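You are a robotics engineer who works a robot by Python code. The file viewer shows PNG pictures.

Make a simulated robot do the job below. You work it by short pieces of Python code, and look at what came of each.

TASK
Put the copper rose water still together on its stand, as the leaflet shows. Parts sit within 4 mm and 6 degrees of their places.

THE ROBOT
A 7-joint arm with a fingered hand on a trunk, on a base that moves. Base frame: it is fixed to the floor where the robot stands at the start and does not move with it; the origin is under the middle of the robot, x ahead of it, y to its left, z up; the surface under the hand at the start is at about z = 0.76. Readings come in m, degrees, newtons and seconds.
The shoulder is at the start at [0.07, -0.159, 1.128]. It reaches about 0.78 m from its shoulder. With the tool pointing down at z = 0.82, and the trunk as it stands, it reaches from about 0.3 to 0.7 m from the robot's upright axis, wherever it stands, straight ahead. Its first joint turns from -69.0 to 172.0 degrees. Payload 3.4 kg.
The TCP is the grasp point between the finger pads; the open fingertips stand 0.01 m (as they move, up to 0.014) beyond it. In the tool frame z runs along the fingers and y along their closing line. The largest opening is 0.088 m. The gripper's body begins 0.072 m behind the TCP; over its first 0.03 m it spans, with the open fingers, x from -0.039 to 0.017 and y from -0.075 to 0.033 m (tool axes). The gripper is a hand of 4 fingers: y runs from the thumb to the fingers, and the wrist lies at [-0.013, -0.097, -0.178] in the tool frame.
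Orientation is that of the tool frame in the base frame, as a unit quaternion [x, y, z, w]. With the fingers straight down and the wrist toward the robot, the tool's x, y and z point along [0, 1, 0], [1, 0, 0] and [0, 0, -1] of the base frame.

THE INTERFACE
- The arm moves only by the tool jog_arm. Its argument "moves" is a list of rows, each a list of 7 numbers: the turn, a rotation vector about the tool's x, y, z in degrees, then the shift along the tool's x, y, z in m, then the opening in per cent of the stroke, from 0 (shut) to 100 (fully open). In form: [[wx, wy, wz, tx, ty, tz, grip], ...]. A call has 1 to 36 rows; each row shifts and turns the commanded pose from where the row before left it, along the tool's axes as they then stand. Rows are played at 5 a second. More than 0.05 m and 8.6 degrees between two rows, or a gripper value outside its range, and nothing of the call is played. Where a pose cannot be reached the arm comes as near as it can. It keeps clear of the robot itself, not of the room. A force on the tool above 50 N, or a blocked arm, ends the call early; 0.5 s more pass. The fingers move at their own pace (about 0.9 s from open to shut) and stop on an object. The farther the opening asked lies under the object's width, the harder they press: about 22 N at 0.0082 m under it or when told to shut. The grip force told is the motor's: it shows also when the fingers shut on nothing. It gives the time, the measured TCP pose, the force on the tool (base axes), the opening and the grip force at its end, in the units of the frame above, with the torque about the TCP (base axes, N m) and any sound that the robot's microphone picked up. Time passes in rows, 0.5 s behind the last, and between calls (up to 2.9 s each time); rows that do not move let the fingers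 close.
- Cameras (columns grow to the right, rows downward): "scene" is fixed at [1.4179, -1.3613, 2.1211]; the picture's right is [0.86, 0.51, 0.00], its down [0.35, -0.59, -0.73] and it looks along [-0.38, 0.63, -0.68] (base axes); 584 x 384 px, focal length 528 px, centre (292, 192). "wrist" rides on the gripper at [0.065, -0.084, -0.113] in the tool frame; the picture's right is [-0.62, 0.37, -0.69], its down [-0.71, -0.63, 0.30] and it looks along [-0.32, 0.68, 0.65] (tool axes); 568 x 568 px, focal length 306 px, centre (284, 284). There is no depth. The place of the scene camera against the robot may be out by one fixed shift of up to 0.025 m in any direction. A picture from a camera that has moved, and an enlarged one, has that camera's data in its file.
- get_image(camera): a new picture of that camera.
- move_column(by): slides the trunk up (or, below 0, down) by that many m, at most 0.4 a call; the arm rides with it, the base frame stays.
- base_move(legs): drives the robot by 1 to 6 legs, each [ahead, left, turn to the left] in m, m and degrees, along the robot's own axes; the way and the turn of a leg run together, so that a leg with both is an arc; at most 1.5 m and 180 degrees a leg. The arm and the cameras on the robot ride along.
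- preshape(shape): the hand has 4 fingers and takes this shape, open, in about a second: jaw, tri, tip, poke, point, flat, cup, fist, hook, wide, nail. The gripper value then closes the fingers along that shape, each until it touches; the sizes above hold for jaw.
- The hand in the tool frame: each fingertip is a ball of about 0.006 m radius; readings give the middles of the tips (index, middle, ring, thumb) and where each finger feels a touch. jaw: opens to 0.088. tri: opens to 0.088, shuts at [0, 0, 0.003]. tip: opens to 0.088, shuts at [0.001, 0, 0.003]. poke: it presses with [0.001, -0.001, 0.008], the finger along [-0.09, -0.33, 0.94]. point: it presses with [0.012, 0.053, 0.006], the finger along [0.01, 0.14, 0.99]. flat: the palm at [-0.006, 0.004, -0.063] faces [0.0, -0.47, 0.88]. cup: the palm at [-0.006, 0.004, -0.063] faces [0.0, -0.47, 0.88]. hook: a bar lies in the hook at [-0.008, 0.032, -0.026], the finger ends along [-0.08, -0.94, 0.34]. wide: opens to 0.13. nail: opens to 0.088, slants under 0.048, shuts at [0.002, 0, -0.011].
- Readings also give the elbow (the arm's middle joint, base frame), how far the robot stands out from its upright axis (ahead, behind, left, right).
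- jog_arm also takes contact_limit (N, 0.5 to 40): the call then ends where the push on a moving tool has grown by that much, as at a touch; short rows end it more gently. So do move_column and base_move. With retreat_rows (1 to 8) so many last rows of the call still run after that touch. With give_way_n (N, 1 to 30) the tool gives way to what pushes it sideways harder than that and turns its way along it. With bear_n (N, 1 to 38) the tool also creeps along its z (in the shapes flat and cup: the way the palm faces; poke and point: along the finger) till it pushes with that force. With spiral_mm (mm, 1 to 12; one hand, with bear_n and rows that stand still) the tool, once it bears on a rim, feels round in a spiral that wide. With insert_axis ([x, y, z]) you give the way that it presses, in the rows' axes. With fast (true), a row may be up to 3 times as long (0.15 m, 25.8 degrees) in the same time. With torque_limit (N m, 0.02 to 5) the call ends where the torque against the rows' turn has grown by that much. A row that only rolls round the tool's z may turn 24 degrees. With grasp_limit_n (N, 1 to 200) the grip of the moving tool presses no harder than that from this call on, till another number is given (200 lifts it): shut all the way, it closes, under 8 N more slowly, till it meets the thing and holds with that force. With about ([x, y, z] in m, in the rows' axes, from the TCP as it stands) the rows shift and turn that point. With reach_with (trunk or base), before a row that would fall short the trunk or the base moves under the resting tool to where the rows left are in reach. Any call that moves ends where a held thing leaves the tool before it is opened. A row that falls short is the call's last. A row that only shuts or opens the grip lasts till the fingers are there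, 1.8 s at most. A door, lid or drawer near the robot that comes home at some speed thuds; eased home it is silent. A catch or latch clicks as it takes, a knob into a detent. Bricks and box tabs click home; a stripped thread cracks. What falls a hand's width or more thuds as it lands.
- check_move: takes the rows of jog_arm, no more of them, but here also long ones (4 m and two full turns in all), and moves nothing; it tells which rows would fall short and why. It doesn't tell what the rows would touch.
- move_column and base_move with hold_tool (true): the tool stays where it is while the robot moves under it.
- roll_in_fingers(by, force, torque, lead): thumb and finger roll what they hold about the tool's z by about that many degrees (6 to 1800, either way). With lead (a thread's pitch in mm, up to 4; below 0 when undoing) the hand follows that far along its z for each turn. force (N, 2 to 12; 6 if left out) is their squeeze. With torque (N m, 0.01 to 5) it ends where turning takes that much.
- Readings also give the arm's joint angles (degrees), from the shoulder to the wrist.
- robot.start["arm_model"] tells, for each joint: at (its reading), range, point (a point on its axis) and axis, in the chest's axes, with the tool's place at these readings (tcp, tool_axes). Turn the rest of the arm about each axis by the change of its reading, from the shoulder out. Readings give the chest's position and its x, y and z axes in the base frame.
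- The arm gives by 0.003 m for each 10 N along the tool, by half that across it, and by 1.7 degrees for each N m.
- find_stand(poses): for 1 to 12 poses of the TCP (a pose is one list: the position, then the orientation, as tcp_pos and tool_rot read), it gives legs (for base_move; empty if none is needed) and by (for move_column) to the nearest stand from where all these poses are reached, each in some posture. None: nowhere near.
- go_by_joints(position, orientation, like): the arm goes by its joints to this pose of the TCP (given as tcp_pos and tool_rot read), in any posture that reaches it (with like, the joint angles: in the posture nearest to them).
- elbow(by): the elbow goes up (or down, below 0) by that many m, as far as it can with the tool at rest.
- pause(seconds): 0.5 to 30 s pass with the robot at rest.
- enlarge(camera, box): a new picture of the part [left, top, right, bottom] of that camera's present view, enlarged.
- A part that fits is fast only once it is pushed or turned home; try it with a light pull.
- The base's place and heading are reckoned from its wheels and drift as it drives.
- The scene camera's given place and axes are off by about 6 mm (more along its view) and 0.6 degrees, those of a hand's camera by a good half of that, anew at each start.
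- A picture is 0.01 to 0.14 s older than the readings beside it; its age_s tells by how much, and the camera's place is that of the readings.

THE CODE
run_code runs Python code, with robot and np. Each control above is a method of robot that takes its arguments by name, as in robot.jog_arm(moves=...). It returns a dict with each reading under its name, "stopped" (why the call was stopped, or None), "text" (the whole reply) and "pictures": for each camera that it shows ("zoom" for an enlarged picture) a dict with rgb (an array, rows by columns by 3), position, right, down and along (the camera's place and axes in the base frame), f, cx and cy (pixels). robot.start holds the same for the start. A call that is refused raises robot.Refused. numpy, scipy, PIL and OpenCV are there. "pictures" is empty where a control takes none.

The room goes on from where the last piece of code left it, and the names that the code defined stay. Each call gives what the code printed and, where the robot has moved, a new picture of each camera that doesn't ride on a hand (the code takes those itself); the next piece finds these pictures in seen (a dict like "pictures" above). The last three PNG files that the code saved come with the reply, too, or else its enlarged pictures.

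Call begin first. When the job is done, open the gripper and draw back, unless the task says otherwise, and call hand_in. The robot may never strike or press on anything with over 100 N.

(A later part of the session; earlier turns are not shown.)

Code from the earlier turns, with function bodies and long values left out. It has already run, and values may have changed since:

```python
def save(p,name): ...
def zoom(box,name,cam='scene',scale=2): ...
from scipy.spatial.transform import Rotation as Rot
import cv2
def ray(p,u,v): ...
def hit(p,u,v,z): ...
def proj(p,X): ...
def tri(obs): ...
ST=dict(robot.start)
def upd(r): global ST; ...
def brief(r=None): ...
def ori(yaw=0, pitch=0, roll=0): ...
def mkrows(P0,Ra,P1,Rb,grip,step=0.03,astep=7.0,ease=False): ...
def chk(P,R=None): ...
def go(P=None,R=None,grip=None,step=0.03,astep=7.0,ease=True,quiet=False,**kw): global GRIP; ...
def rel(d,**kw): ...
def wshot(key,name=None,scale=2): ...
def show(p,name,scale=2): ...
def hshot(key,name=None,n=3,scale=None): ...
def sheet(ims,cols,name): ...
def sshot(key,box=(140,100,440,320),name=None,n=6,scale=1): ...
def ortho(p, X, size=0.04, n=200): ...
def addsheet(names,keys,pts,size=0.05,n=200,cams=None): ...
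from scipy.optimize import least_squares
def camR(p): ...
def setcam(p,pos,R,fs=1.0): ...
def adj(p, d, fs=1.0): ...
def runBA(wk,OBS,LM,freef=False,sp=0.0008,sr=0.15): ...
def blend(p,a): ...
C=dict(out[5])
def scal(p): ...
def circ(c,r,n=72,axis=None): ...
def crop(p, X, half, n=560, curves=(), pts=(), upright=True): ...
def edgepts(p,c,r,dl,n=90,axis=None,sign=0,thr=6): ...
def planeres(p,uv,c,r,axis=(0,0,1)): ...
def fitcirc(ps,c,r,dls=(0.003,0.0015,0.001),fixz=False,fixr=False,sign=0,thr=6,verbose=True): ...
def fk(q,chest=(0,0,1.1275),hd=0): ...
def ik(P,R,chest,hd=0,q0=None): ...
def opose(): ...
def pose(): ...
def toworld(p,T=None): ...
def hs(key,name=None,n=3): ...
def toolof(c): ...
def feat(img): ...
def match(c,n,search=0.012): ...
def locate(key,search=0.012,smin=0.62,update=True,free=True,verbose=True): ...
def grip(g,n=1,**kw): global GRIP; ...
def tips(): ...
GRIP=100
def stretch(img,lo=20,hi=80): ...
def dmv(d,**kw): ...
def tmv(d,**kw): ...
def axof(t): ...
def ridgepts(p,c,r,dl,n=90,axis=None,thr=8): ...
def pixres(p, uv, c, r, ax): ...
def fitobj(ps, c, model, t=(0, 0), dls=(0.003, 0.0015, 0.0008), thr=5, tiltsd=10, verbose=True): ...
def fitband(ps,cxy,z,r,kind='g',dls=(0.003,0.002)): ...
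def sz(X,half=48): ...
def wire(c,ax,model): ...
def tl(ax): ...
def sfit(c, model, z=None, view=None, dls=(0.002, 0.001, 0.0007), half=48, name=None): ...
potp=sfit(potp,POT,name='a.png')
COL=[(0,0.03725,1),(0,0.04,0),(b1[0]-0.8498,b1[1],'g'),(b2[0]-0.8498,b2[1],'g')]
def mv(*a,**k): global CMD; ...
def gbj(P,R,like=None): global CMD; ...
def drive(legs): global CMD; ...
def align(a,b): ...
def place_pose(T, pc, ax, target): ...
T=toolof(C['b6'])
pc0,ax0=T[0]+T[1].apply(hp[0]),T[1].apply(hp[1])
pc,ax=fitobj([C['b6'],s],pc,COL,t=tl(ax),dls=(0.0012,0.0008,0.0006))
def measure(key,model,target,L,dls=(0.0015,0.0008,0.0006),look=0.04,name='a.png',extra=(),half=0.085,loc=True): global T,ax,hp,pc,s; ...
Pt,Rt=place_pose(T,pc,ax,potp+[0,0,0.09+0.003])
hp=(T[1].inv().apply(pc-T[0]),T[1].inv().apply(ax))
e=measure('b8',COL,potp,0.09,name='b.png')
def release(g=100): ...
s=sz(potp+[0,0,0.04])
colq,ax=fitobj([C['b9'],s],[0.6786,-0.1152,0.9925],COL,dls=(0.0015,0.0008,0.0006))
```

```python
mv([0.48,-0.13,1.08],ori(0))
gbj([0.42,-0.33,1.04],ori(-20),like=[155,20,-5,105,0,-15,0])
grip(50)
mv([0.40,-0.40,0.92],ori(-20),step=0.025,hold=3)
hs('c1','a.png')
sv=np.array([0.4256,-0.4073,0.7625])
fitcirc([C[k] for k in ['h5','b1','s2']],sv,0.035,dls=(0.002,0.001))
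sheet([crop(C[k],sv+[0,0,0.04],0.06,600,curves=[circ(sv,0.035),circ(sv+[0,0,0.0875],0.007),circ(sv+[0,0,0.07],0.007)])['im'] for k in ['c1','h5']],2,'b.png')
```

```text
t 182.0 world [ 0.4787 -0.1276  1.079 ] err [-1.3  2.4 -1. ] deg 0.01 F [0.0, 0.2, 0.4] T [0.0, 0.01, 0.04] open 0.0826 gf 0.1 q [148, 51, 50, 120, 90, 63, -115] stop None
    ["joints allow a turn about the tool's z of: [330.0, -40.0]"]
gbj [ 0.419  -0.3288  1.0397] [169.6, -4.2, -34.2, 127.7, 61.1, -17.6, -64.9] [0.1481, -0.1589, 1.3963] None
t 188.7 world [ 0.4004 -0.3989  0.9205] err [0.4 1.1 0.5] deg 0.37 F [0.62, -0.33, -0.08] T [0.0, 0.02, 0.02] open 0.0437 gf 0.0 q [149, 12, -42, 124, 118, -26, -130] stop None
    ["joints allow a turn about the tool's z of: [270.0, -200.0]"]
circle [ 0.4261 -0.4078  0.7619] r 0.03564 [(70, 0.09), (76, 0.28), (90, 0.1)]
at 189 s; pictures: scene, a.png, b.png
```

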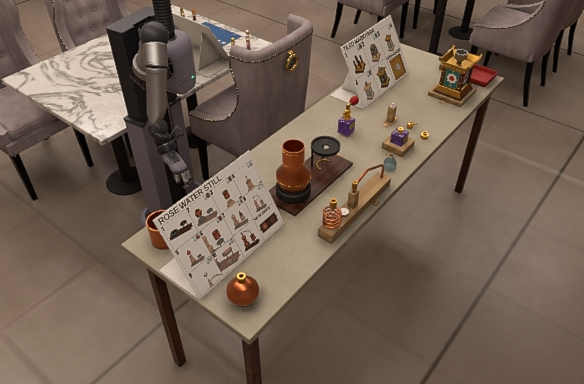

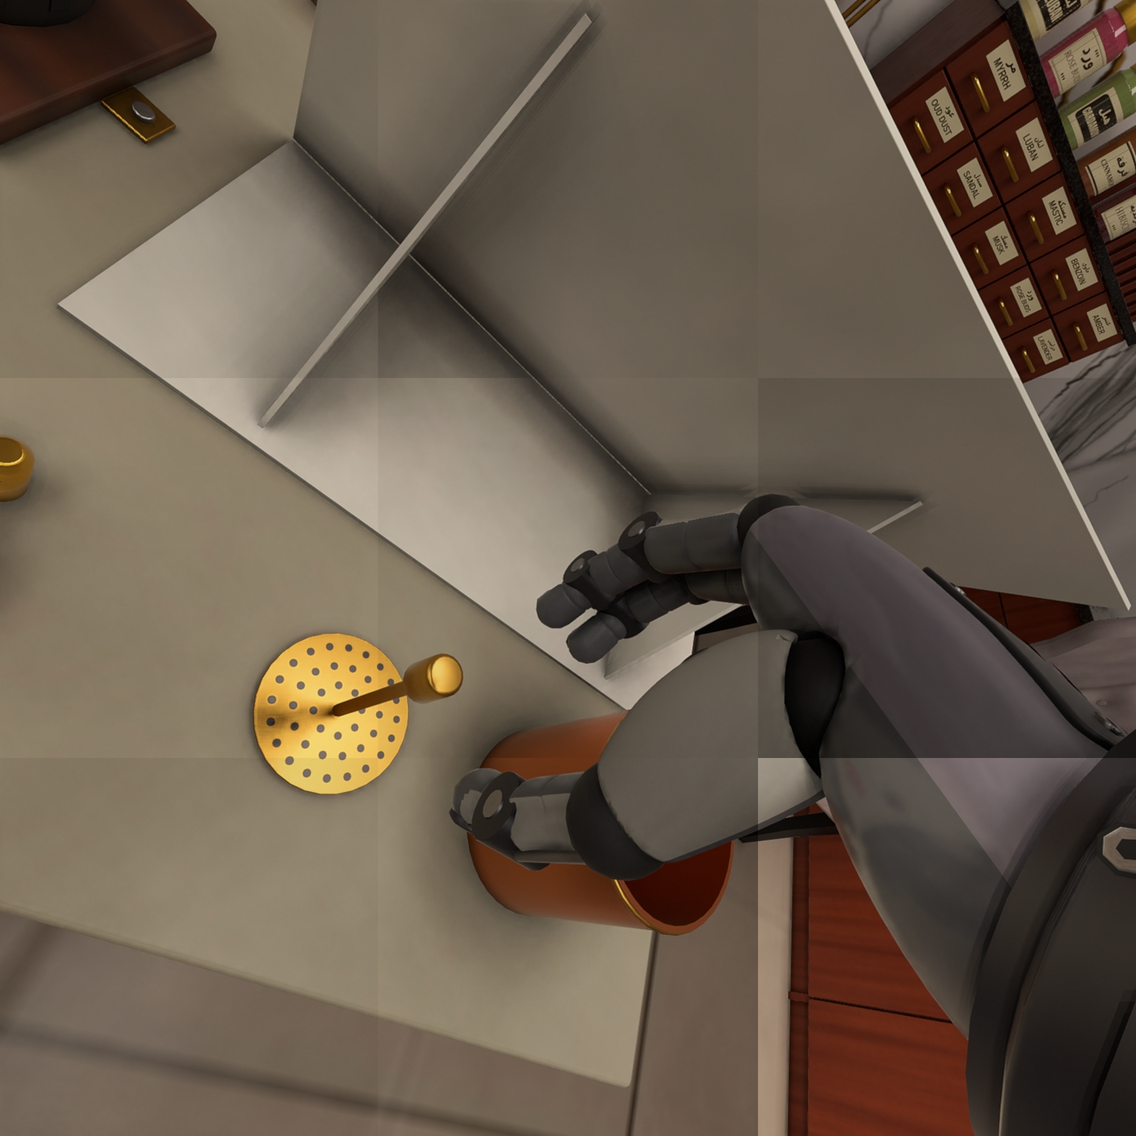

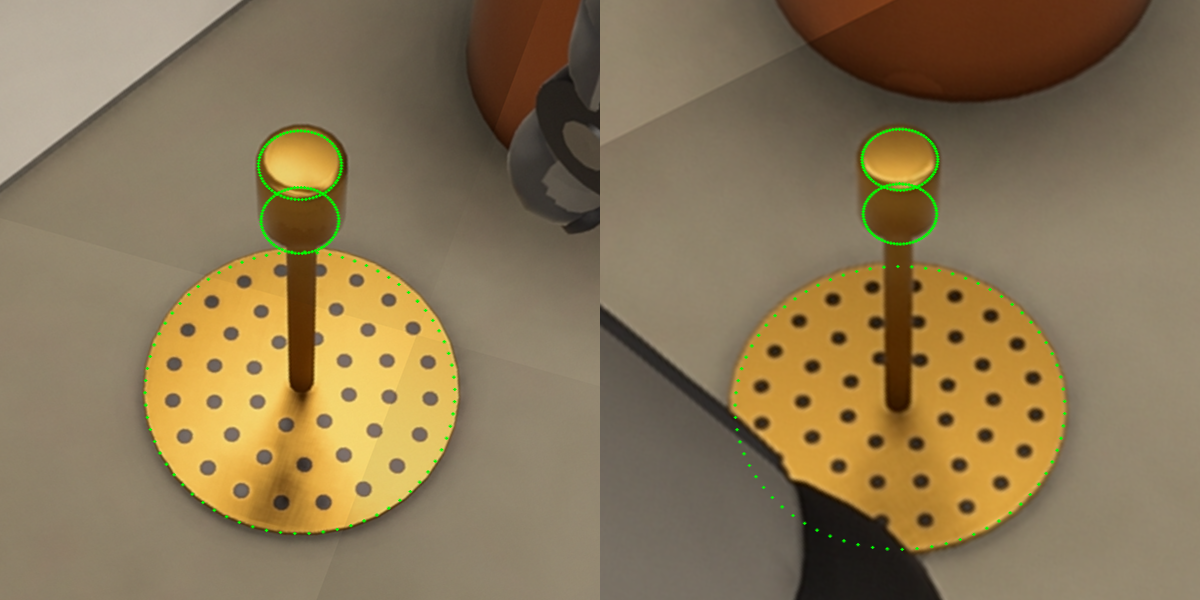

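```python
svp,r_=fitcirc([C['c1']],[0.4256,-0.4075,0.763],0.0354,dls=(0.0015,0.001,0.0006),fixz=True,sign=-1)
CMD=toolof(C['c1'])
mv([svp[0],svp[1],0.872],ori(-20),step=0.015,hold=3)
hs('c2'); T=toolof(C['c2'])
svp,r_=fitcirc([C['c2']],svp,0.0354,dls=(0.0015,0.001,0.0006),fixz=True,sign=-1)
crop(C['c2'],svp+[0,0,0.05],0.06,700,curves=[circ(svp,0.0354),circ(svp+[0,0,0.085],0.0078),circ(svp+[0,0,0.071],0.0078)])['im'].save('a.png')
d=T[1].inv().apply(svp+[0,0,0.0795]-T[0]); print('knob in tool',d*1000)
assert np.linalg.norm(d[:2])<0.004
tmv([d[0],d[1]+0.0007,0],quiet=True)
r=tmv([0,0,d[2]],step=0.006,contact_limit=3,hold=2); tips()
assert not r['stopped']
grip(0,grasp_limit_n=7); tips()
grip(0,n=2,grasp_limit_n=14); tips()
dmv([0,0,0.02],step=0.005,hold=4); tips()
hs('c3'); T=toolof(C['c3'])
crop(C['c3'],T[0]+[0,0,-0.03],0.07,900,curves=[circ(T[0]+[0,0,-0.0795],0.0354),circ(T[0]+[0,0,0.0055],0.0078),circ(T[0]+[0,0,-0.0085],0.0078)])['im'].save('b.png')
```

```text
circle [ 0.4256 -0.4079  0.763 ] r 0.0354 [(88, 0.03)]
t 190.6 world [ 0.4252 -0.4078  0.8709] err [-0.4  0.  -1.1] deg 0.28 F [-0.01, -0.02, 0.22] T [0.02, 0.01, 0.0] open 0.0437 gf 0.1 q [137, 15, -38, 117, 127, -29, -136] stop None
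    ["joints allow a turn about the tool's z of: [310.0, -190.0]"]
circle [ 0.4252 -0.4086  0.763 ] r 0.03534 [(87, 0.05)]
knob in tool [-0.0764  0.7657 29.7419]
t 193.1 world [ 0.4269 -0.4103  0.8422] err [-0.  -1.9 -0.1] deg 0.26 F [0.19, 0.27, 0.07] T [-0.04, 0.01, 0.03] open 0.0437 gf 0.1 q [130, 16, -37, 114, 132, -33, -138] stop None
    ["joints allow a turn about the tool's z of: [360.0, -180.0]"]
open 0.0437 gf 0.1 [[6.8, 28.2, 2.9], [-7.6, 28.0, 3.0], [-21.0, -6.8, -46.4], [0.3, -28.2, 2.1]] {}
open 0.0082 gf 4.7 [[7.1, 10.0, 4.5], [-7.1, 8.4, 3.2], [-20.7, -5.6, -48.8], [-0.2, -13.1, 3.0]] {'touch': [[0.0049, 0.006, 0.0037], [-0.0039, 0.0065, 0.0032], None, [0.0015, -0.0083, 0.003]]}
open 0.0081 gf 9.9 [[7.9, 9.6, 3.4], [-7.4, 7.8, 3.8], [-20.6, -4.5, -52.6], [0.1, -11.8, 1.7]] {'touch': [[0.0052, 0.0063, 0.003], [-0.0044, 0.0062, 0.0041], None, [0.0012, -0.0084, 0.002]]}
t 198.1 world [ 0.4255 -0.4093  0.8614] err [-1.4 -0.9 -0.9] deg 0.26 F [-0.08, 0.07, -0.71] T [-0.03, 0.02, 0.0] open 0.0075 gf 13.7 q [134, 15, -38, 116, 129, -31, -136] stop None
    ['touch: [[0.0063, 0.0057, 0.0036], [-0.005, 0.0048, 0.0027], -, [0.0012, -0.0081, 0.0013]]', "joints allow a turn about the tool's z of: [360.0, -180.0]"]
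open 0.0075 gf 13.7 [[7.0, 8.6, 2.3], [-7.3, 8.2, 2.1], [-19.9, -3.8, -54.6], [0.1, -11.8, 1.7]] {'touch': [[0.0063, 0.0057, 0.0036], [-0.005, 0.0048, 0.0027], None, [0.0012, -0.0081, 0.0013]]}
at 198 s; pictures: scene, a.png, b.png
```

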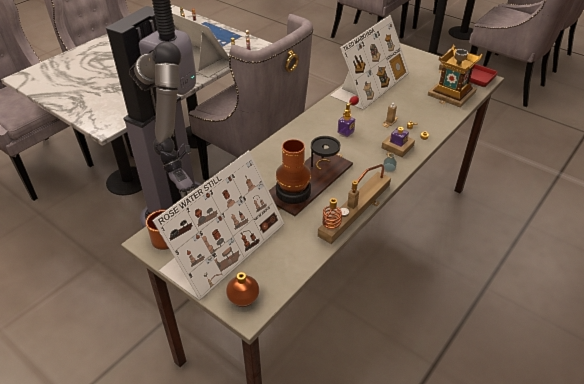

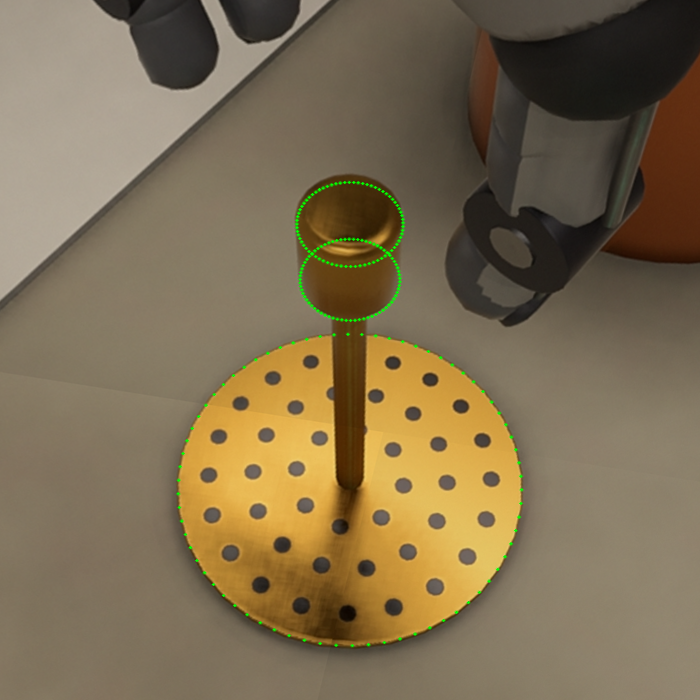

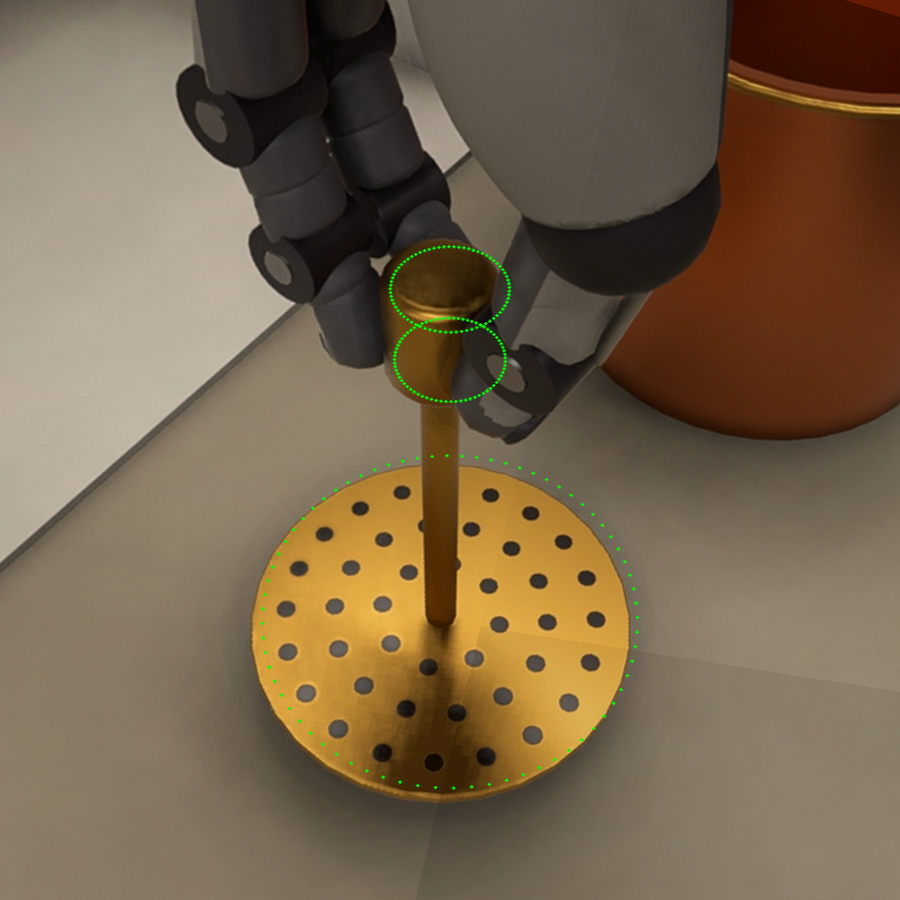

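```python
from scipy.ndimage import gaussian_filter1d
def msamples(model,cam,c,R):
    Xs=[];Ts=[];Ss=[];Is=[]
    for ii,m in enumerate(model):
        if m[0]=='circ':
            _,p0,r,sg,arc=m; p0=np.array([0,0,p0]) if np.isscalar(p0) else np.array(p0)
            cw=c+R.apply(p0); az=R.apply([0,0,1.]); v=cam['position']-cw; e1=v-az*(v@az); e1/=np.linalg.norm(e1); e2=np.cross(az,e1)
            n=int(np.clip(r*2500,32,90)); a=np.linspace(-np.pi,np.pi,n,endpoint=False)
            if arc=='near': a=a[np.abs(a)<1.4]
            if arc=='far': a=a[np.abs(a)>1.7]
            X=cw+r*(np.outer(np.cos(a),e1)+np.outer(np.sin(a),e2)); Tg=-np.outer(np.sin(a),e1)+np.outer(np.cos(a),e2)
            Xs.append(X);Ts.append(Tg);Ss.append(np.full(len(a),sg));Is.append(np.full(len(a),ii))
        else:
            _,p0,p1,r=m; p0=np.array([0,0,p0]) if np.isscalar(p0) else np.array(p0); p1=np.array([0,0,p1]) if np.isscalar(p1) else np.array(p1)
            a,b=c+R.apply(p0),c+R.apply(p1); n=int(np.clip(np.linalg.norm(p1-p0)/0.002,6,25)); az=(b-a)/np.linalg.norm(b-a)
            v=cam['position']-a; e1=v-az*(v@az); D=np.linalg.norm(e1); e1/=D; e2=np.cross(az,e1); k=r/D
            for sg in (1,-1):
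                X=a+np.outer(np.linspace(0,1,n),b-a)+r*(k*e1+sg*np.sqrt(1-k*k)*e2)
                Xs.append(X);Ts.append(np.tile(az,(n,1)));Ss.append(np.zeros(n));Is.append(np.full(n,ii))
    return np.vstack(Xs),np.vstack(Ts),np.concatenate(Ss),np.concatenate(Is)
def findedges(cam,X,Tg,Sg,dl,thr):
    uv=proj(cam,X); t=proj(cam,X+Tg*1e-4)-uv; t/=np.linalg.norm(t,axis=1)[:,None]; nr=np.c_[-t[:,1],t[:,0]]
    sc=cam['f']/((X-cam['position'])@cam['along']); H,Wd=cam['rgb'].shape[:2]
    L=np.maximum(dl*sc,2.0); s_=np.linspace(-1,1,41); U=uv[:,None]+nr[:,None]*(L[:,None]*s_[None])[...,None]
    I=cv2.remap(np.asarray(cam['rgb']).astype(np.float32),(U[...,0]-.5).astype(np.float32),(U[...,1]-.5).astype(np.float32),cv2.INTER_CUBIC)
    ok=np.zeros(len(X),bool); E=uv.copy()
    for i in range(len(X)):
        if U[i].min()<2 or U[i,:,0].max()>Wd-2 or U[i,:,1].max()>H-2: continue
        ds=L[i]/20; G=gaussian_filter1d(I[i],max(.7,0.6/ds),axis=0,order=1,mode='nearest')/ds
        g=np.linalg.norm(G,axis=1) if Sg[i]==0 else Sg[i]*G.sum(1)/1.73
        j=int(np.argmax(g))
        if j<2 or j>38 or g[j]<thr: continue
        tt=0.5*(g[j-1]-g[j+1])/(g[j-1]-2*g[j]+g[j+1]-1e-9); E[i]=uv[i]+nr[i]*ds*(j+tt-20); ok[i]=True
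    return ok,E,nr,sc
def fitm(cams,c,R,model,dls=(0.002,0.0012,0.0007),thr=4,yaw=False,possd=0.01,rotsd=5,verbose=True):
    c=np.array(c,float); c0=c.copy(); Rz=R
    for dl in dls:
        D=[(cam,)+findedges(cam,*msamples(model,cam,c,R)[:3],dl,thr) for cam in cams]
        def unp(x): return c+x[:3],Rot.from_rotvec([x[3],x[4],x[5] if yaw else 0])*R
        def rs(x):
            cc,RR=unp(x); return [(((proj(cam,msamples(model,cam,cc,RR)[0])-E)*nr).sum(1)/sc*1000)[ok] for cam,ok,E,nr,sc in D]
        def f(x):
            cc,RR=unp(x); return np.r_[np.concatenate(rs(x)),(cc-c0)/possd*0.15,(RR*Rz.inv()).as_rotvec()/np.radians(rotsd)*0.15,x[5]*(0 if yaw else 1)]
        x=least_squares(f,np.zeros(6),loss='cauchy',f_scale=0.15,x_scale=1e-3).x; rr=rs(x); c,R=unp(x)
    if verbose:
        ids=[msamples(model,cam,c,R)[3][ok] for cam,ok,*_ in D]
        print('fit',c,'axis deg',np.round(np.degrees(R.apply([0,0,1])[:2]),2),[[(int((i==k).sum()),round(float(np.median(np.abs(r_[i==k]))),2)) for k in np.unique(i)] for r_,i in zip(rr,ids)])
    return c,R
def ov(cam,X,half,c,R,model,n=700,curves=()):
    return crop(cam,X,half,n,curves=[msamples(model,cam,c,R)[0]]+list(curves))['im']
SIEVE=[('circ',0,0.03535,-1,'all'),('cyl',0.006,0.055,0.003),('cyl',0.072,0.084,0.0077)]
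I3=Rot.identity()
fitm([C['c1']],[0.4256,-0.4079,0.763],I3,SIEVE)
c_,R_=fitm([C['c3']],T[0]+[0.001,0.001,-0.0805],I3,SIEVE,dls=(0.003,0.0015,0.0008))
HP=(T[1].inv().apply(c_-T[0]),T[1].inv()*R_); print(HP[0])
ov(C['c3'],T[0]+[0,0,-0.03],0.07,c_,R_,SIEVE).save('a.png')
def toolfor(target,Rtool):
    # tool pose nearest Rtool that holds the part upright with its origin at target
    Q=align((Rtool*HP[1]).apply([0,0,1]),[0,0,1]); Rt=Q*Rtool; return np.array(target)-Rt.apply(HP[0]),Rt
Pt,Rt=toolfor(colq+[0,0,0.012],ori(0)); print(Pt)
CMD=T
mv([0.425,-0.40,1.0],step=0.02)
mv([0.44,-0.20,1.11],Rt,step=0.02)
print(chk(Pt,Rt).split('\n')[0])
```

```text
fit [ 0.4255 -0.4078  0.7632] axis deg [-0.07  0.13] [[(86, 0.04), (48, 0.18), (12, 0.11)]]
fit [ 0.4258 -0.4067  0.7812] axis deg [ 0.26 -0.98] [[(85, 0.05), (48, 0.11), (10, 0.38)]]
[ 0.0031 -0.0004  0.0794]
[ 0.6781 -0.1167  1.0838]
t 200.4 world [ 0.4241 -0.4017  1.001 ] err [-0.9 -1.7  1. ] deg 0.06 F [-0.3, 0.6, -0.2] T [0.0, 0.03, 0.02] open 0.0075 gf 14.0 q [158, 5, -43, 119, 80, -23, -90] stop None
    ['touch: [[0.0066, 0.0057, 0.0026], [-0.004, 0.0057, 0.004], -, [0.0007, -0.0082, 0.0014]]', "joints allow a turn about the tool's z of: [30.0, -190.0]"]
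t 202.7 world [ 0.4344 -0.2745  1.0723] err [ -5.6 -74.5 -37.7] deg 7.41 F [-1.1, -0.4, -1.1] T [0.02, 0.0, -0.03] open 0.0074 gf 14.2 q [168, -19, -35, 127, 71, -35, -73] stop None
    ['touch: [[0.0068, 0.0054, 0.0031], [-0.0045, 0.0049, 0.0032], -, [0.0011, -0.0081, 0.0017]]', "out of reach, approached as far as the arm can: row 9 (row 9: the arm would meet the robot's body; short by 0.004 m and 0.0 degrees)", "joints allow a turn about the tool's z of: [0.0, -200.0]"]
!!! FELL SHORT
every row is in reach
at 203 s; pictures: scene, a.png
```

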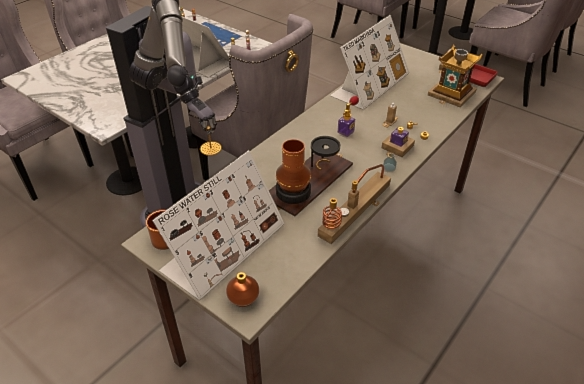

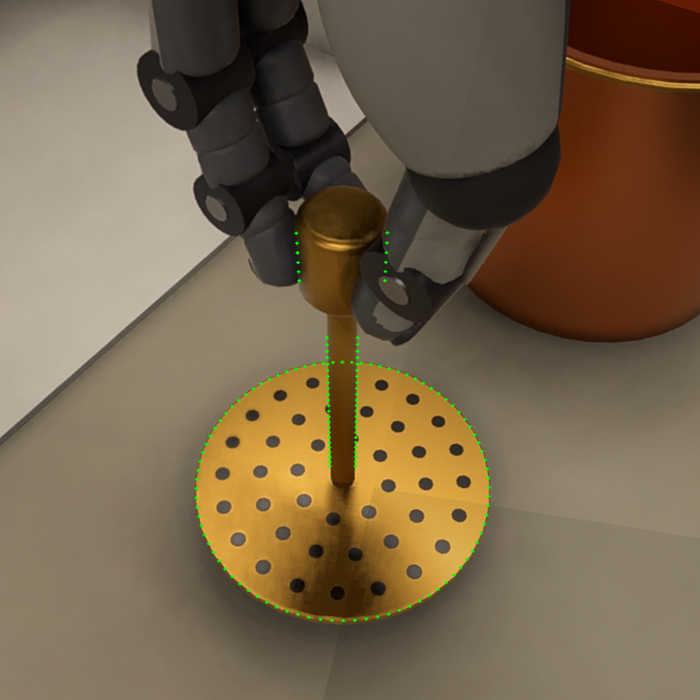

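```python
def chkpath(pts):
    P0,Ra=CMD; rows=[]
    for P,R in pts:
        R=Ra if R is None else R; rows+=mkrows(P0,Ra,P,R,GRIP,0.04,8); P0,Ra=np.array(P,float),R
    t=robot.check_move(moves=rows[:36])['text']; ok=t.startswith('every')
    if not ok or len(rows)>36: print(len(rows),t.split('fingertips')[0])
    return ok
path=[([0.50,-0.24,1.12],None),([0.56,-0.13,1.125],Rt),([Pt[0],Pt[1],1.11],Rt),(Pt,Rt)]
assert chkpath(path)
for P,R in path: mv(P,R,step=0.02,hold=2)
def meas(key,model,target,foot=(0,0,0),look=0.03,half=0.08,name='a.png',dls=(0.002,0.0012,0.0007),curves=(),usescene=True,loc=True,yaw=False):
    global HP,T,c_,R_,s
    hs(key)
    if loc: locate(key,free=False,verbose=False)
    T=toolof(C[key]); X=np.array(target)+[0,0,look]; s=sz(X)
    c_,R_=fitm([C[key]],T[0]+T[1].apply(HP[0]),T[1]*HP[1],model,dls=dls,yaw=yaw)
    if usescene: c_,R_=fitm([C[key],s],c_,R_,model,dls=(0.0015,0.0008),yaw=yaw)
    HP=(T[1].inv().apply(c_-T[0]),T[1].inv()*R_); e=c_+R_.apply(foot)-target
    print('foot-target mm',np.round(e*1000,2),'in tool',np.round(HP[0]*1000,1),np.round(np.degrees(HP[1].apply([0,0,1])[:2]),2))
    if name: sheet([ov(q,X,half,c_,R_,model,curves=curves) for q in (C[key],s)],2,name)
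    return e
e=meas('c4',SIEVE,colq,curves=[circ(colq,0.04)])
```

```text
t 204.6 world [ 0.5002 -0.2389  1.1197] err [ 0.2  1.1 -0.3] deg 0.57 F [0.28, -0.22, -0.09] T [0.01, -0.02, 0.02] open 0.0074 gf 14.1 q [166, -19, -28, 110, 53, -36, -46] stop None
    ['touch: [[0.0064, 0.007, 0.0028], [-0.0038, 0.0053, 0.0031], -, [0.0007, -0.0082, 0.0019]]', "joints allow a turn about the tool's z of: [0.0, -140.0]"]
t 206.9 world [ 0.5594 -0.1284  1.1247] err [-0.6  1.6 -0.3] deg 0.62 F [0.16, 0.12, -0.91] T [0.0, 0.01, 0.0] open 0.0075 gf 15.0 q [164, -15, -8, 97, 29, -32, -18] stop None
    ['touch: [[0.0059, 0.0073, 0.0026], [-0.0041, 0.0051, 0.0039], -, [0.0007, -0.0085, 0.0019]]', "joints allow a turn about the tool's z of: [0.0, -120.0]"]
t 209.5 world [ 0.6772 -0.1149  1.1082] err [-0.9  1.8 -1.8] deg 0.24 F [0.1, -0.25, -0.71] T [0.0, -0.01, 0.02] open 0.0069 gf 14.8 q [136, -14, -16, 58, 25, -43, -9] stop None
    ['touch: [[0.0055, 0.0072, 0.0028], [-0.004, 0.0047, 0.0041], -, [0.0013, -0.0079, 0.0021]]', "joints allow a turn about the tool's z of: [10.0, -50.0]"]
t 210.4 world [ 0.6775 -0.1156  1.0856] err [-0.6  1.1  1.8] deg 0.45 F [-0.19, -0.22, -0.98] T [0.03, -0.04, -0.03] open 0.0069 gf 14.3 q [135, -14, -15, 61, 25, -39, -10] stop None
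    ['touch: [[0.0061, 0.0067, 0.0039], [-0.0046, 0.0051, 0.0034], -, [0.0007, -0.0066, 0.0021]]', "joints allow a turn about the tool's z of: [0.0, -50.0]"]
fit [ 0.6781 -0.1128  1.0055] axis deg [-0.44  0.33] [[(85, 0.06), (48, 0.13), (10, 0.27)]]
fit [ 0.6782 -0.1129  1.0053] axis deg [-0.4   0.45] [[(85, 0.06), (48, 0.13), (10, 0.34)], [(29, 0.65), (48, 0.2), (12, 0.33)]]
foot-target mm [-0.28  2.36 12.98] in tool [ 4.1 -0.6 79.6] [-0.64  0.41]
at 210 s; pictures: scene, a.png
```

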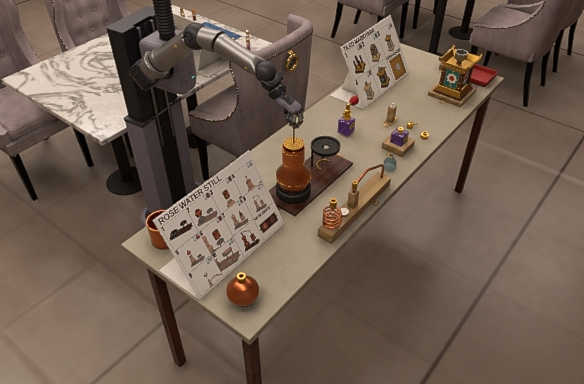

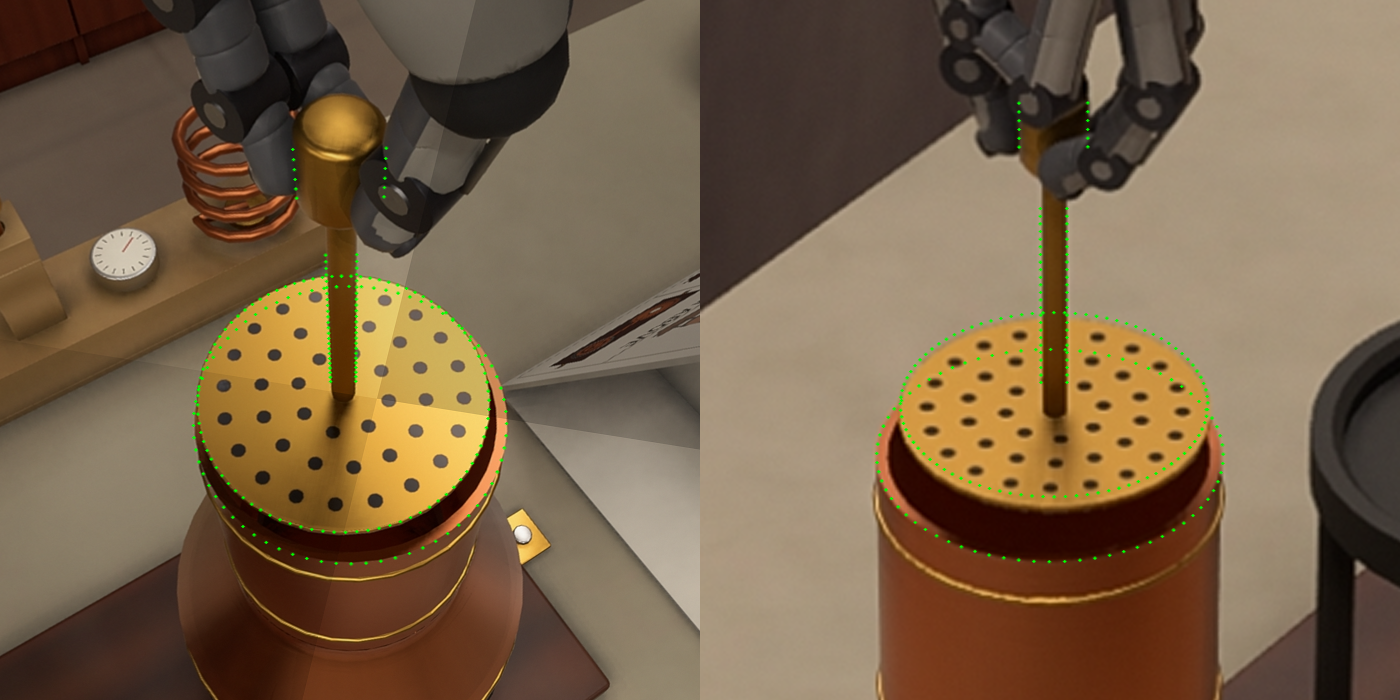

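```python
Pt,Rt=toolfor(colq+[0,0,0.006],T[1]); mv(Pt,Rt,frm=T,step=0.004,hold=3)
SIEVE=[('circ',0,0.03535,0,'all'),('cyl',0.006,0.055,0.00285),('cyl',0.072,0.084,0.0077)]
e=meas('c5',SIEVE,colq,curves=[circ(colq,0.04)],half=0.06,look=0.02)
print(fitcirc([C['c5']],colq,0.04,dls=(0.0012,0.0007),fixr=True,fixz=True))
assert np.linalg.norm(e[:2])<0.002
dmv([-e[0],-e[1],0],hold=1,quiet=True)
r=dmv([0,0,-0.02],step=0.002,ease=False,contact_limit=2.5,hold=2)
```

```text
t 211.5 world [ 0.6778 -0.1175  1.0762] err [-0.8  0.9 -1.8] deg 0.21 F [0.03, 0.05, -0.76] T [0.01, 0.0, 0.03] open 0.0069 gf 13.3 q [135, -13, -14, 62, 25, -38, -10] stop None
    ['touch: [[0.0062, 0.0075, 0.0028], [-0.0043, 0.0054, 0.0033], -, [0.0011, -0.0069, 0.0016]]', "joints allow a turn about the tool's z of: [10.0, -50.0]"]
fit [ 0.6774 -0.114   0.9981] axis deg [ 0.14 -0.27] [[(85, 0.05), (48, 0.03), (9, 0.23)]]
fit [ 0.6779 -0.1144  0.9968] axis deg [-0.27  0.13] [[(85, 0.14), (48, 0.04), (10, 0.36)], [(80, 0.19), (48, 0.08), (12, 0.31)]]
foot-target mm [-0.64  0.77  4.54] in tool [ 3.8 -0.4 80.4] [-0.53  0.27]
circle [ 0.6784 -0.115   0.9923] r 0.04 [(85, 0.13)]
(array([ 0.6784, -0.115 ,  0.9923]), np.float64(0.03999999342669817))
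t 214.8 world [ 0.6796 -0.1208  1.0567] err [ 0.4 -1.6 -1.3] deg 0.2 F [-0.07, -0.2, -0.73] T [0.0, -0.03, -0.02] open 0.0069 gf 13.8 q [133, -13, -14, 63, 25, -35, -11] stop None
    ['touch: [[0.0063, 0.0069, 0.0032], [-0.0039, 0.0045, 0.0032], -, [0.0011, -0.0078, 0.0021]]', "joints allow a turn about the tool's z of: [10.0, -50.0]"]
at 215 s; pictures: scene, a.png
```

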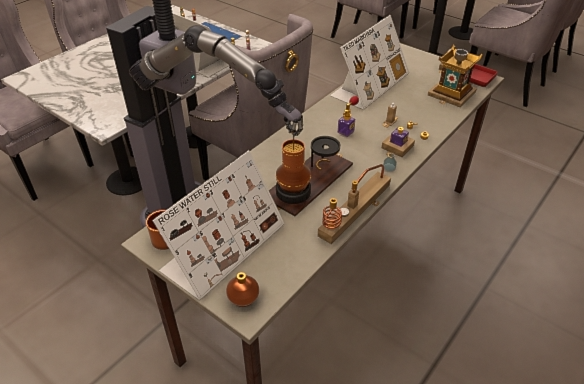

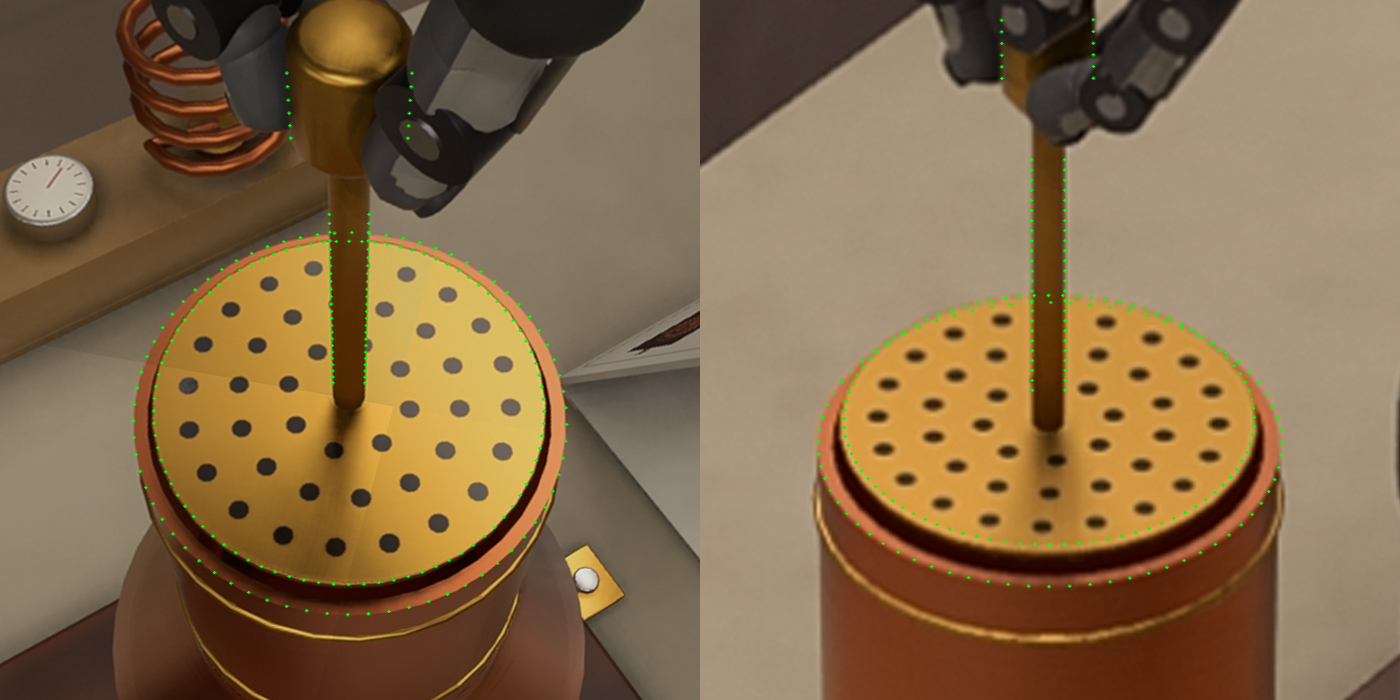

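```python
r=dmv([0,0,-0.045],step=0.004,ease=False,contact_limit=2.5)
if not r['stopped']: r=dmv([0,0,-0.025],step=0.0015,ease=False,contact_limit=2.5)
print(upd(robot.pause(seconds=1))['mean force'])
e=meas('c6',SIEVE[1:]+[('circ',0,0.03535,0,'far')],colq,half=0.075,look=-0.01,usescene=False,curves=[circ(colq,0.04)])
```

```text
t 217.7 world [ 0.6799 -0.1193  1.0146] err [ 0.7 -0.1  1.6] deg 0.2 F [0.8, 0.3, -1.2] T [-0.04, 0.0, 0.02] open 0.0069 gf 14.1 q [130, -12, -12, 66, 26, -29, -12] stop None
    ['touch: [[0.0067, 0.0071, 0.0028], [-0.0045, 0.0052, 0.0038], -, [0.0003, -0.007, 0.002]]', "joints allow a turn about the tool's z of: [10.0, -60.0]"]
t 220.9 world [ 0.6791 -0.1189  0.9971] err [-0.1  0.3  9.1] deg 0.2 F [-0.9, -0.2, 1.2] T [-0.02, -0.02, -0.04] open 0.0064 gf 14.5 q [129, -12, -12, 67, 26, -27, -12] stop stopped in row 14: the force on the tool changed by as much as was asked; the commanded pose now lies on the row's line, as far along as the tool got
    ['touch: [[0.006, 0.0066, 0.0029], [-0.005, 0.0051, 0.0042], -, [0.0013, -0.0077, 0.0019]]', "joints allow a turn about the tool's z of: [10.0, -60.0]", "stopped in row 14: the force on the tool changed by as much as was asked; the commanded pose now lies on the row's line, as far along as the tool got"]
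[-0.24, 0.07, 0.54]
fit [ 0.6757 -0.1132  0.9238] axis deg [-0.3   0.06] [[(42, 0.05), (8, 0.11), (24, 0.1)]]
foot-target mm [ -2.77   2.06 -68.47] in tool [ 6.4 -4.1 73.5] [-0.62  0.28]
at 222 s; pictures: scene, a.png
```

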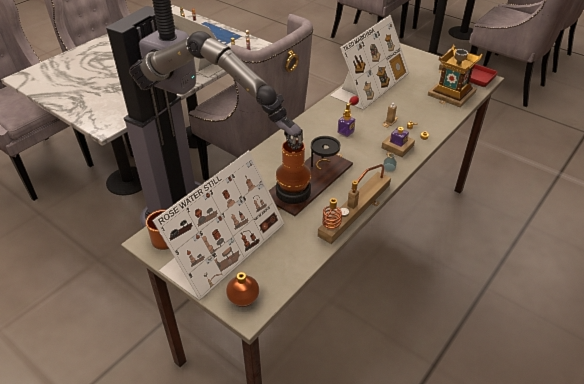

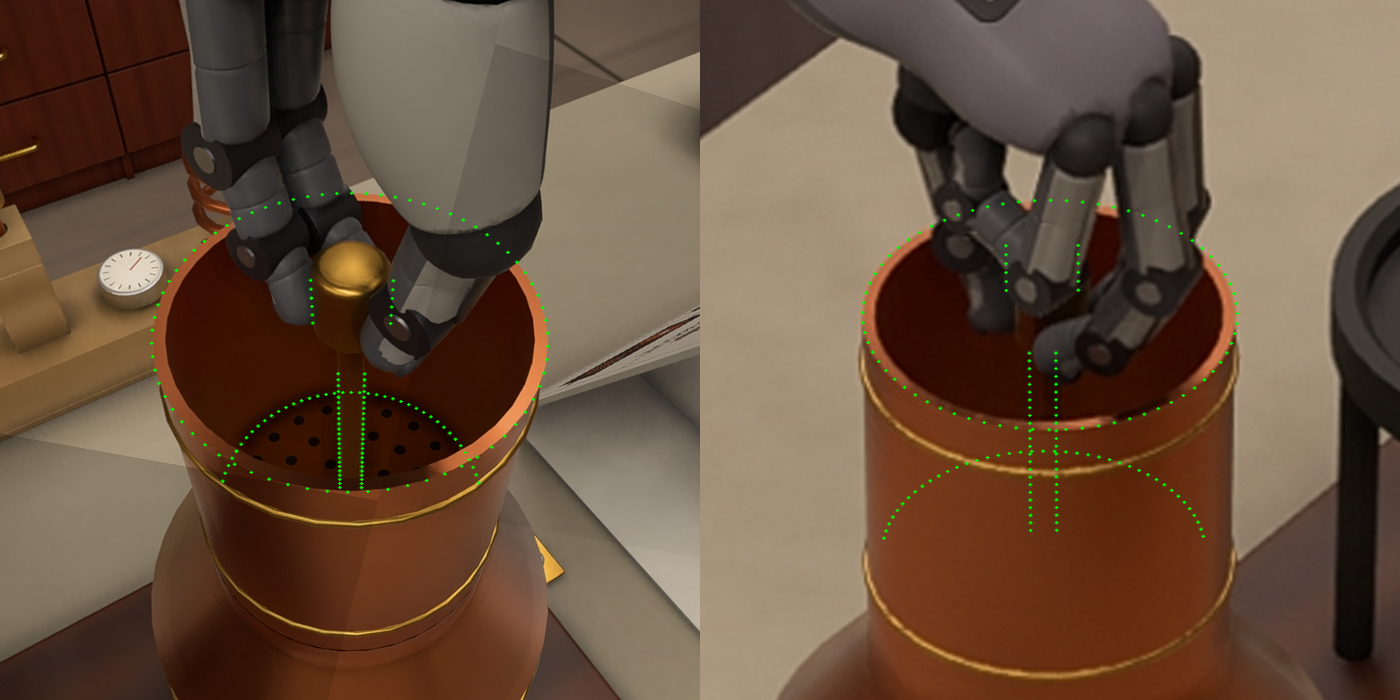

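```python
release(35)
dmv([0,0,0.025],step=0.005,contact_limit=2.5); tips()
mv([0.68,-0.13,1.09],ori(0,-20),step=0.02,hold=3)
grip(100,grasp_limit_n=20)
hs('c7'); locate('c7',free=False); s=sz(colq)
c_,R_=fitm([C['c7'],s],[colq[0],colq[1],0.917],I3,[('cyl',0.02,0.065,0.00285),('cyl',0.072,0.084,0.0077)],possd=0.002,rotsd=1)
sheet([ov(q,colq-[0,0,0.02],0.07,c_,R_,SIEVE,curves=[circ(colq,0.04)]) for q in (C['c7'],s)],2,'a.png')
colq2,ax=fitobj([C['c7'],s],colq,COL,dls=(0.0015,0.0008,0.0006))
```

```text
open 0.0286 gf 0.1 [[6.5, 20.6, 2.6], [-7.3, 22.1, 3.4], [-20.7, -6.2, -46.5], [0.8, -21.4, 3.3]] {}
t 227.7 world [ 0.6789 -0.1194  1.0205] err [-0.2 -0.5 -1.6] deg 0.0 F [-0.2, 0.1, -0.6] T [0.02, -0.03, -0.02] open 0.0286 gf 0.0 q [131, -12, -12, 66, 25, -30, -11] stop None
    ["joints allow a turn about the tool's z of: [10.0, -60.0]"]
open 0.0286 gf 0.0 [[6.5, 20.6, 2.6], [-7.3, 22.1, 3.4], [-20.7, -6.2, -46.5], [0.8, -21.4, 3.3]] {}
t 229.2 world [ 0.6784 -0.1279  1.0728] err [ -1.6   2.1 -17.2] deg 4.97 F [-0.3, 0.1, -0.1] T [-0.04, 0.03, 0.0] open 0.0286 gf 0.1 q [110, -4, -18, 11, 18, -78, 1] stop None
    ['out of reach, approached as far as the arm can: row 5 (row 5: the arm is stretched; short by 0.011 m and 3.0 degrees)', "joints allow a turn about the tool's z of: [10.0, 0.0]"]
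!!! FELL SHORT
matches {'C': (0.76, [np.float64(0.4), np.float64(-0.5)]), 'L1': (0.88, [np.float64(1.0), np.float64(-0.8)]), 'T': (0.74, [np.float64(0.6), np.float64(-0.5)]), 'P': (0.75, [np.float64(0.2), np.float64(-0.3)]), 'M': (0.78, [np.float64(1.3), np.float64(-1.2)])}
shift mm [-0.15  0.17] yaw -0.014 noise [-0.02 -0.05 -0.41] [-0.02 -0.06  0.05] res {'C': 0.1, 'L1': 0.4, 'T': 0.1, 'P': 0.4, 'M': 0.1}
fit [ 0.6785 -0.1156  0.917 ] axis deg [-0.58  0.55] [[(34, 0.07), (12, 0.12)], [(19, 0.3), (12, 0.49)]]
obj [ 0.6782 -0.1152  0.992 ] axis xy deg [-0.07 -0.01] [(77, 0.05), (90, 0.12), (31, 0.05), (37, 0.06), (90, 0.04), (90, 0.06), (42, 0.08), (50, 0.09)]
at 230 s; pictures: scene, a.png
```

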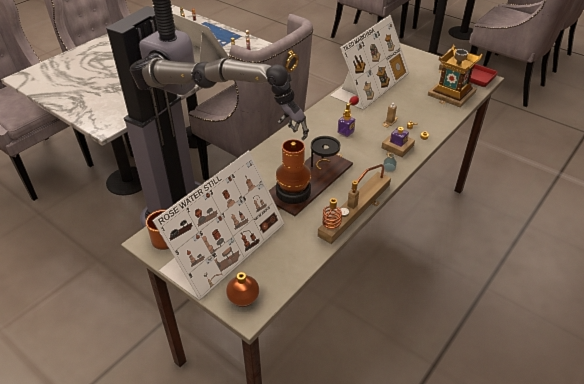

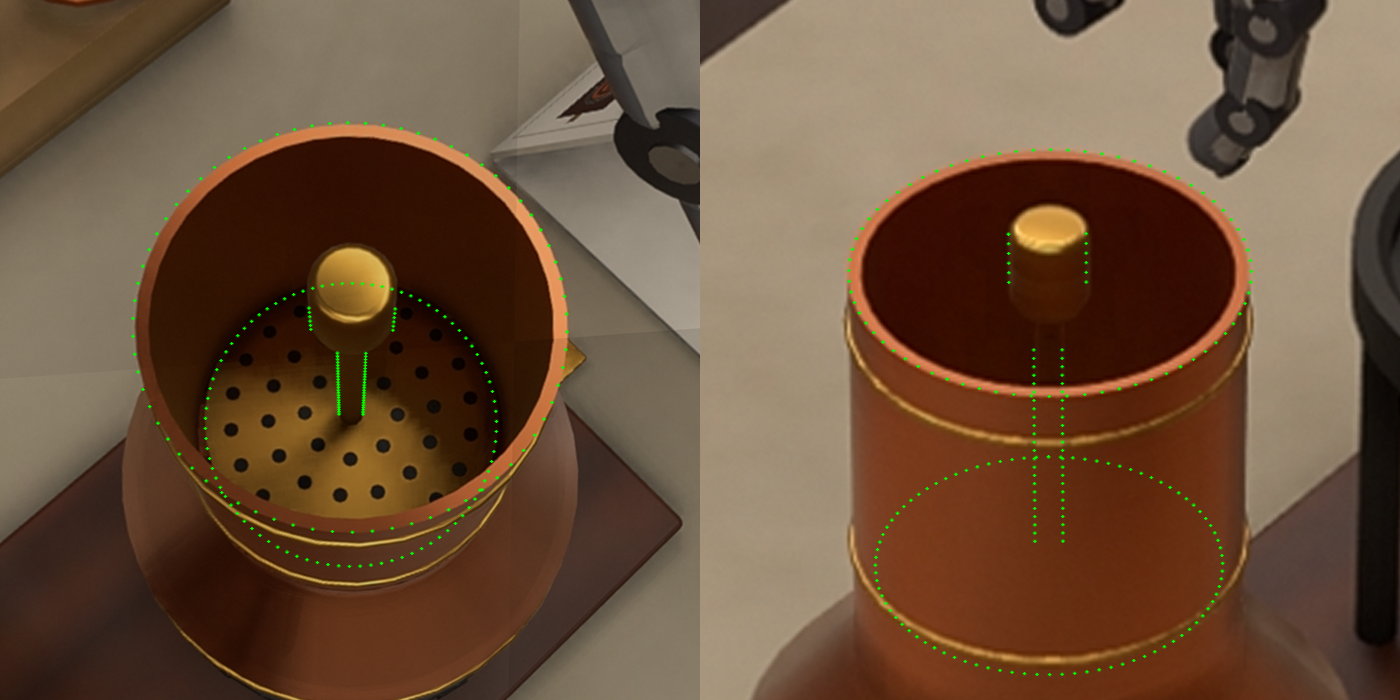

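```python
mv([0.56,-0.13,1.10],ori(0,-5))
r=upd(robot.move_column(by=0.05)); print(r['chest position'])
drive([[0.22,-0.15,0]])
print(pose()[0],ST['joint angles'])
mv([0.76,-0.42,1.13],ori(-20,-5),hold=3)
hs('d1','a.png'); locate('d1',search=0.02); CMD=toolof(C['d1'])
```

```text
t 232.4 world [ 0.5597 -0.1308  1.1022] err [-0.3 -0.8  2.2] deg 0.37 F [-0.5, 0.0, 0.0] T [0.01, 0.01, 0.01] open 0.0862 gf 0.0 q [158, -14, -9, 93, 26, -37, -16] stop None
    ["joints allow a turn about the tool's z of: [0.0, -110.0]"]
[0.0045, -0.003, 1.1778]
base [0.2188, -0.1454, -0.6] None [0.624, 0.24, 0.264, 0.265]
[ 0.7734 -0.2778  1.1507] [158.3, -13.9, -9.6, 92.8, 27.0, -37.2, -16.9]
t 238.0 world [ 0.7591 -0.42    1.1292] err [-0.9 -0.  -0.8] deg 0.39 F [-0.19, 0.07, -0.13] T [-0.01, 0.0, 0.01] open 0.0862 gf 0.1 q [155, -7, -24, 96, 25, -32, -12] stop None
    ["joints allow a turn about the tool's z of: [10.0, -120.0]"]
matches {}
too few landmarks
at 238 s; pictures: scene, a.png
```

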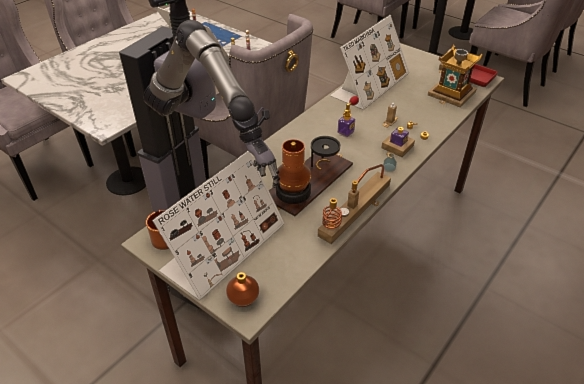

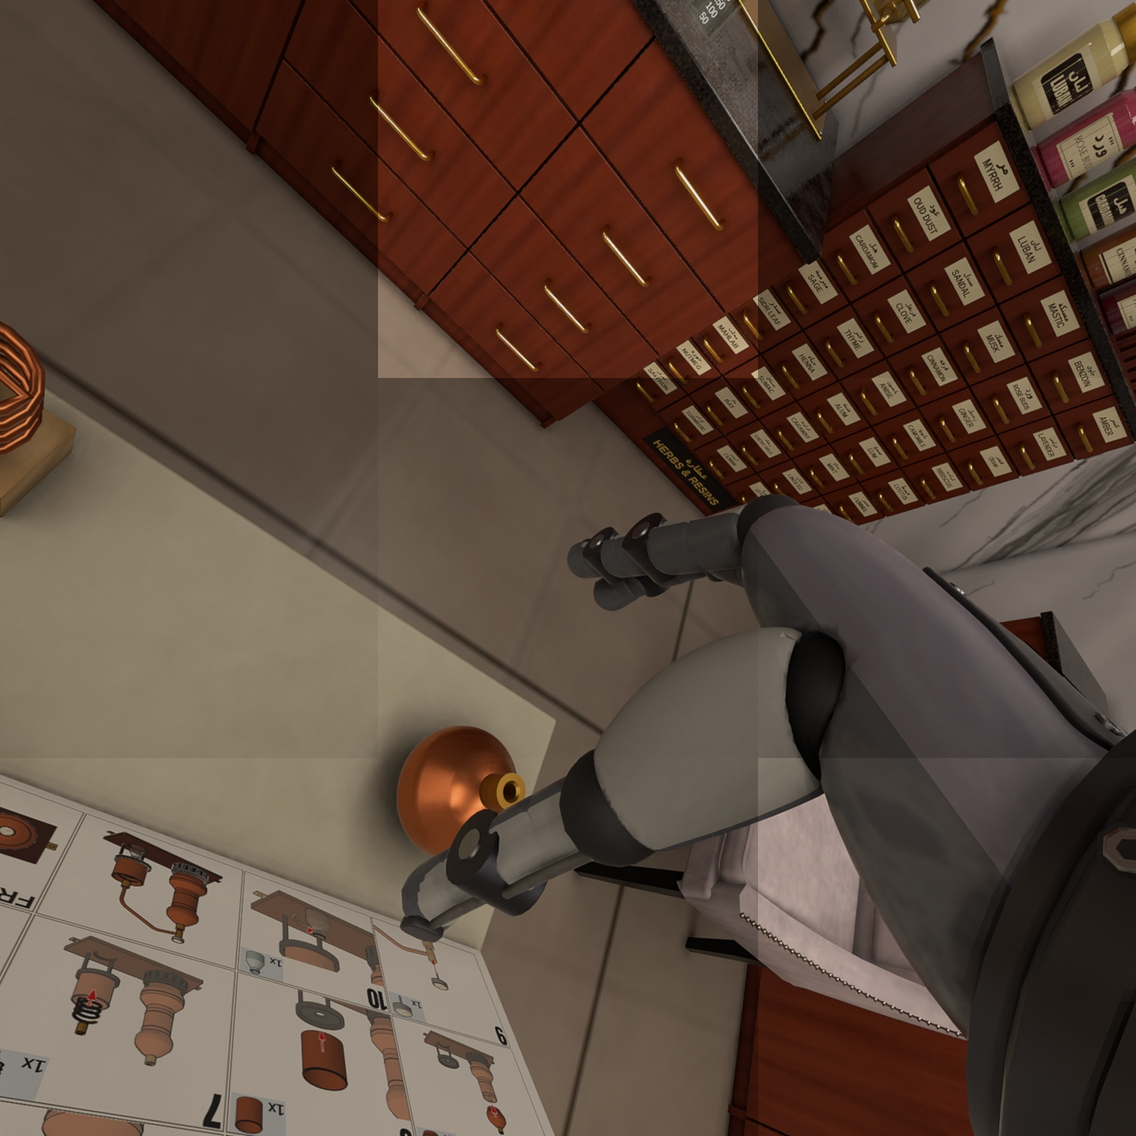

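```python
P=[0.76,-0.33,1.08]; R=ori(10,-35)
assert chkpath([(P,R)])
mv(P,R,hold=3)
hs('d2','a.png'); locate('d2',search=0.02); CMD=toolof(C['d2'])
```

```text
t 240.5 world [ 0.7603 -0.3305  1.0796] err [ 0.3 -0.5 -0.4] deg 0.37 F [0.18, 0.02, -0.1] T [-0.01, 0.0, -0.03] open 0.0862 gf 0.0 q [135, -5, -14, 67, 15, -68, -22] stop None
    ["joints allow a turn about the tool's z of: [20.0, -60.0]"]
matches {'T': (0.73, [np.float64(-4.8), np.float64(2.8)]), 'M': (0.64, [np.float64(-5.0), np.float64(2.6)])}
shift mm [ 4.84 -2.84] yaw 0.026 noise [-0.02 -0.01  0.08] [ 0. -0.  0.] res {'T': 0.1, 'M': 0.1}
at 241 s; pictures: scene, a.png
```

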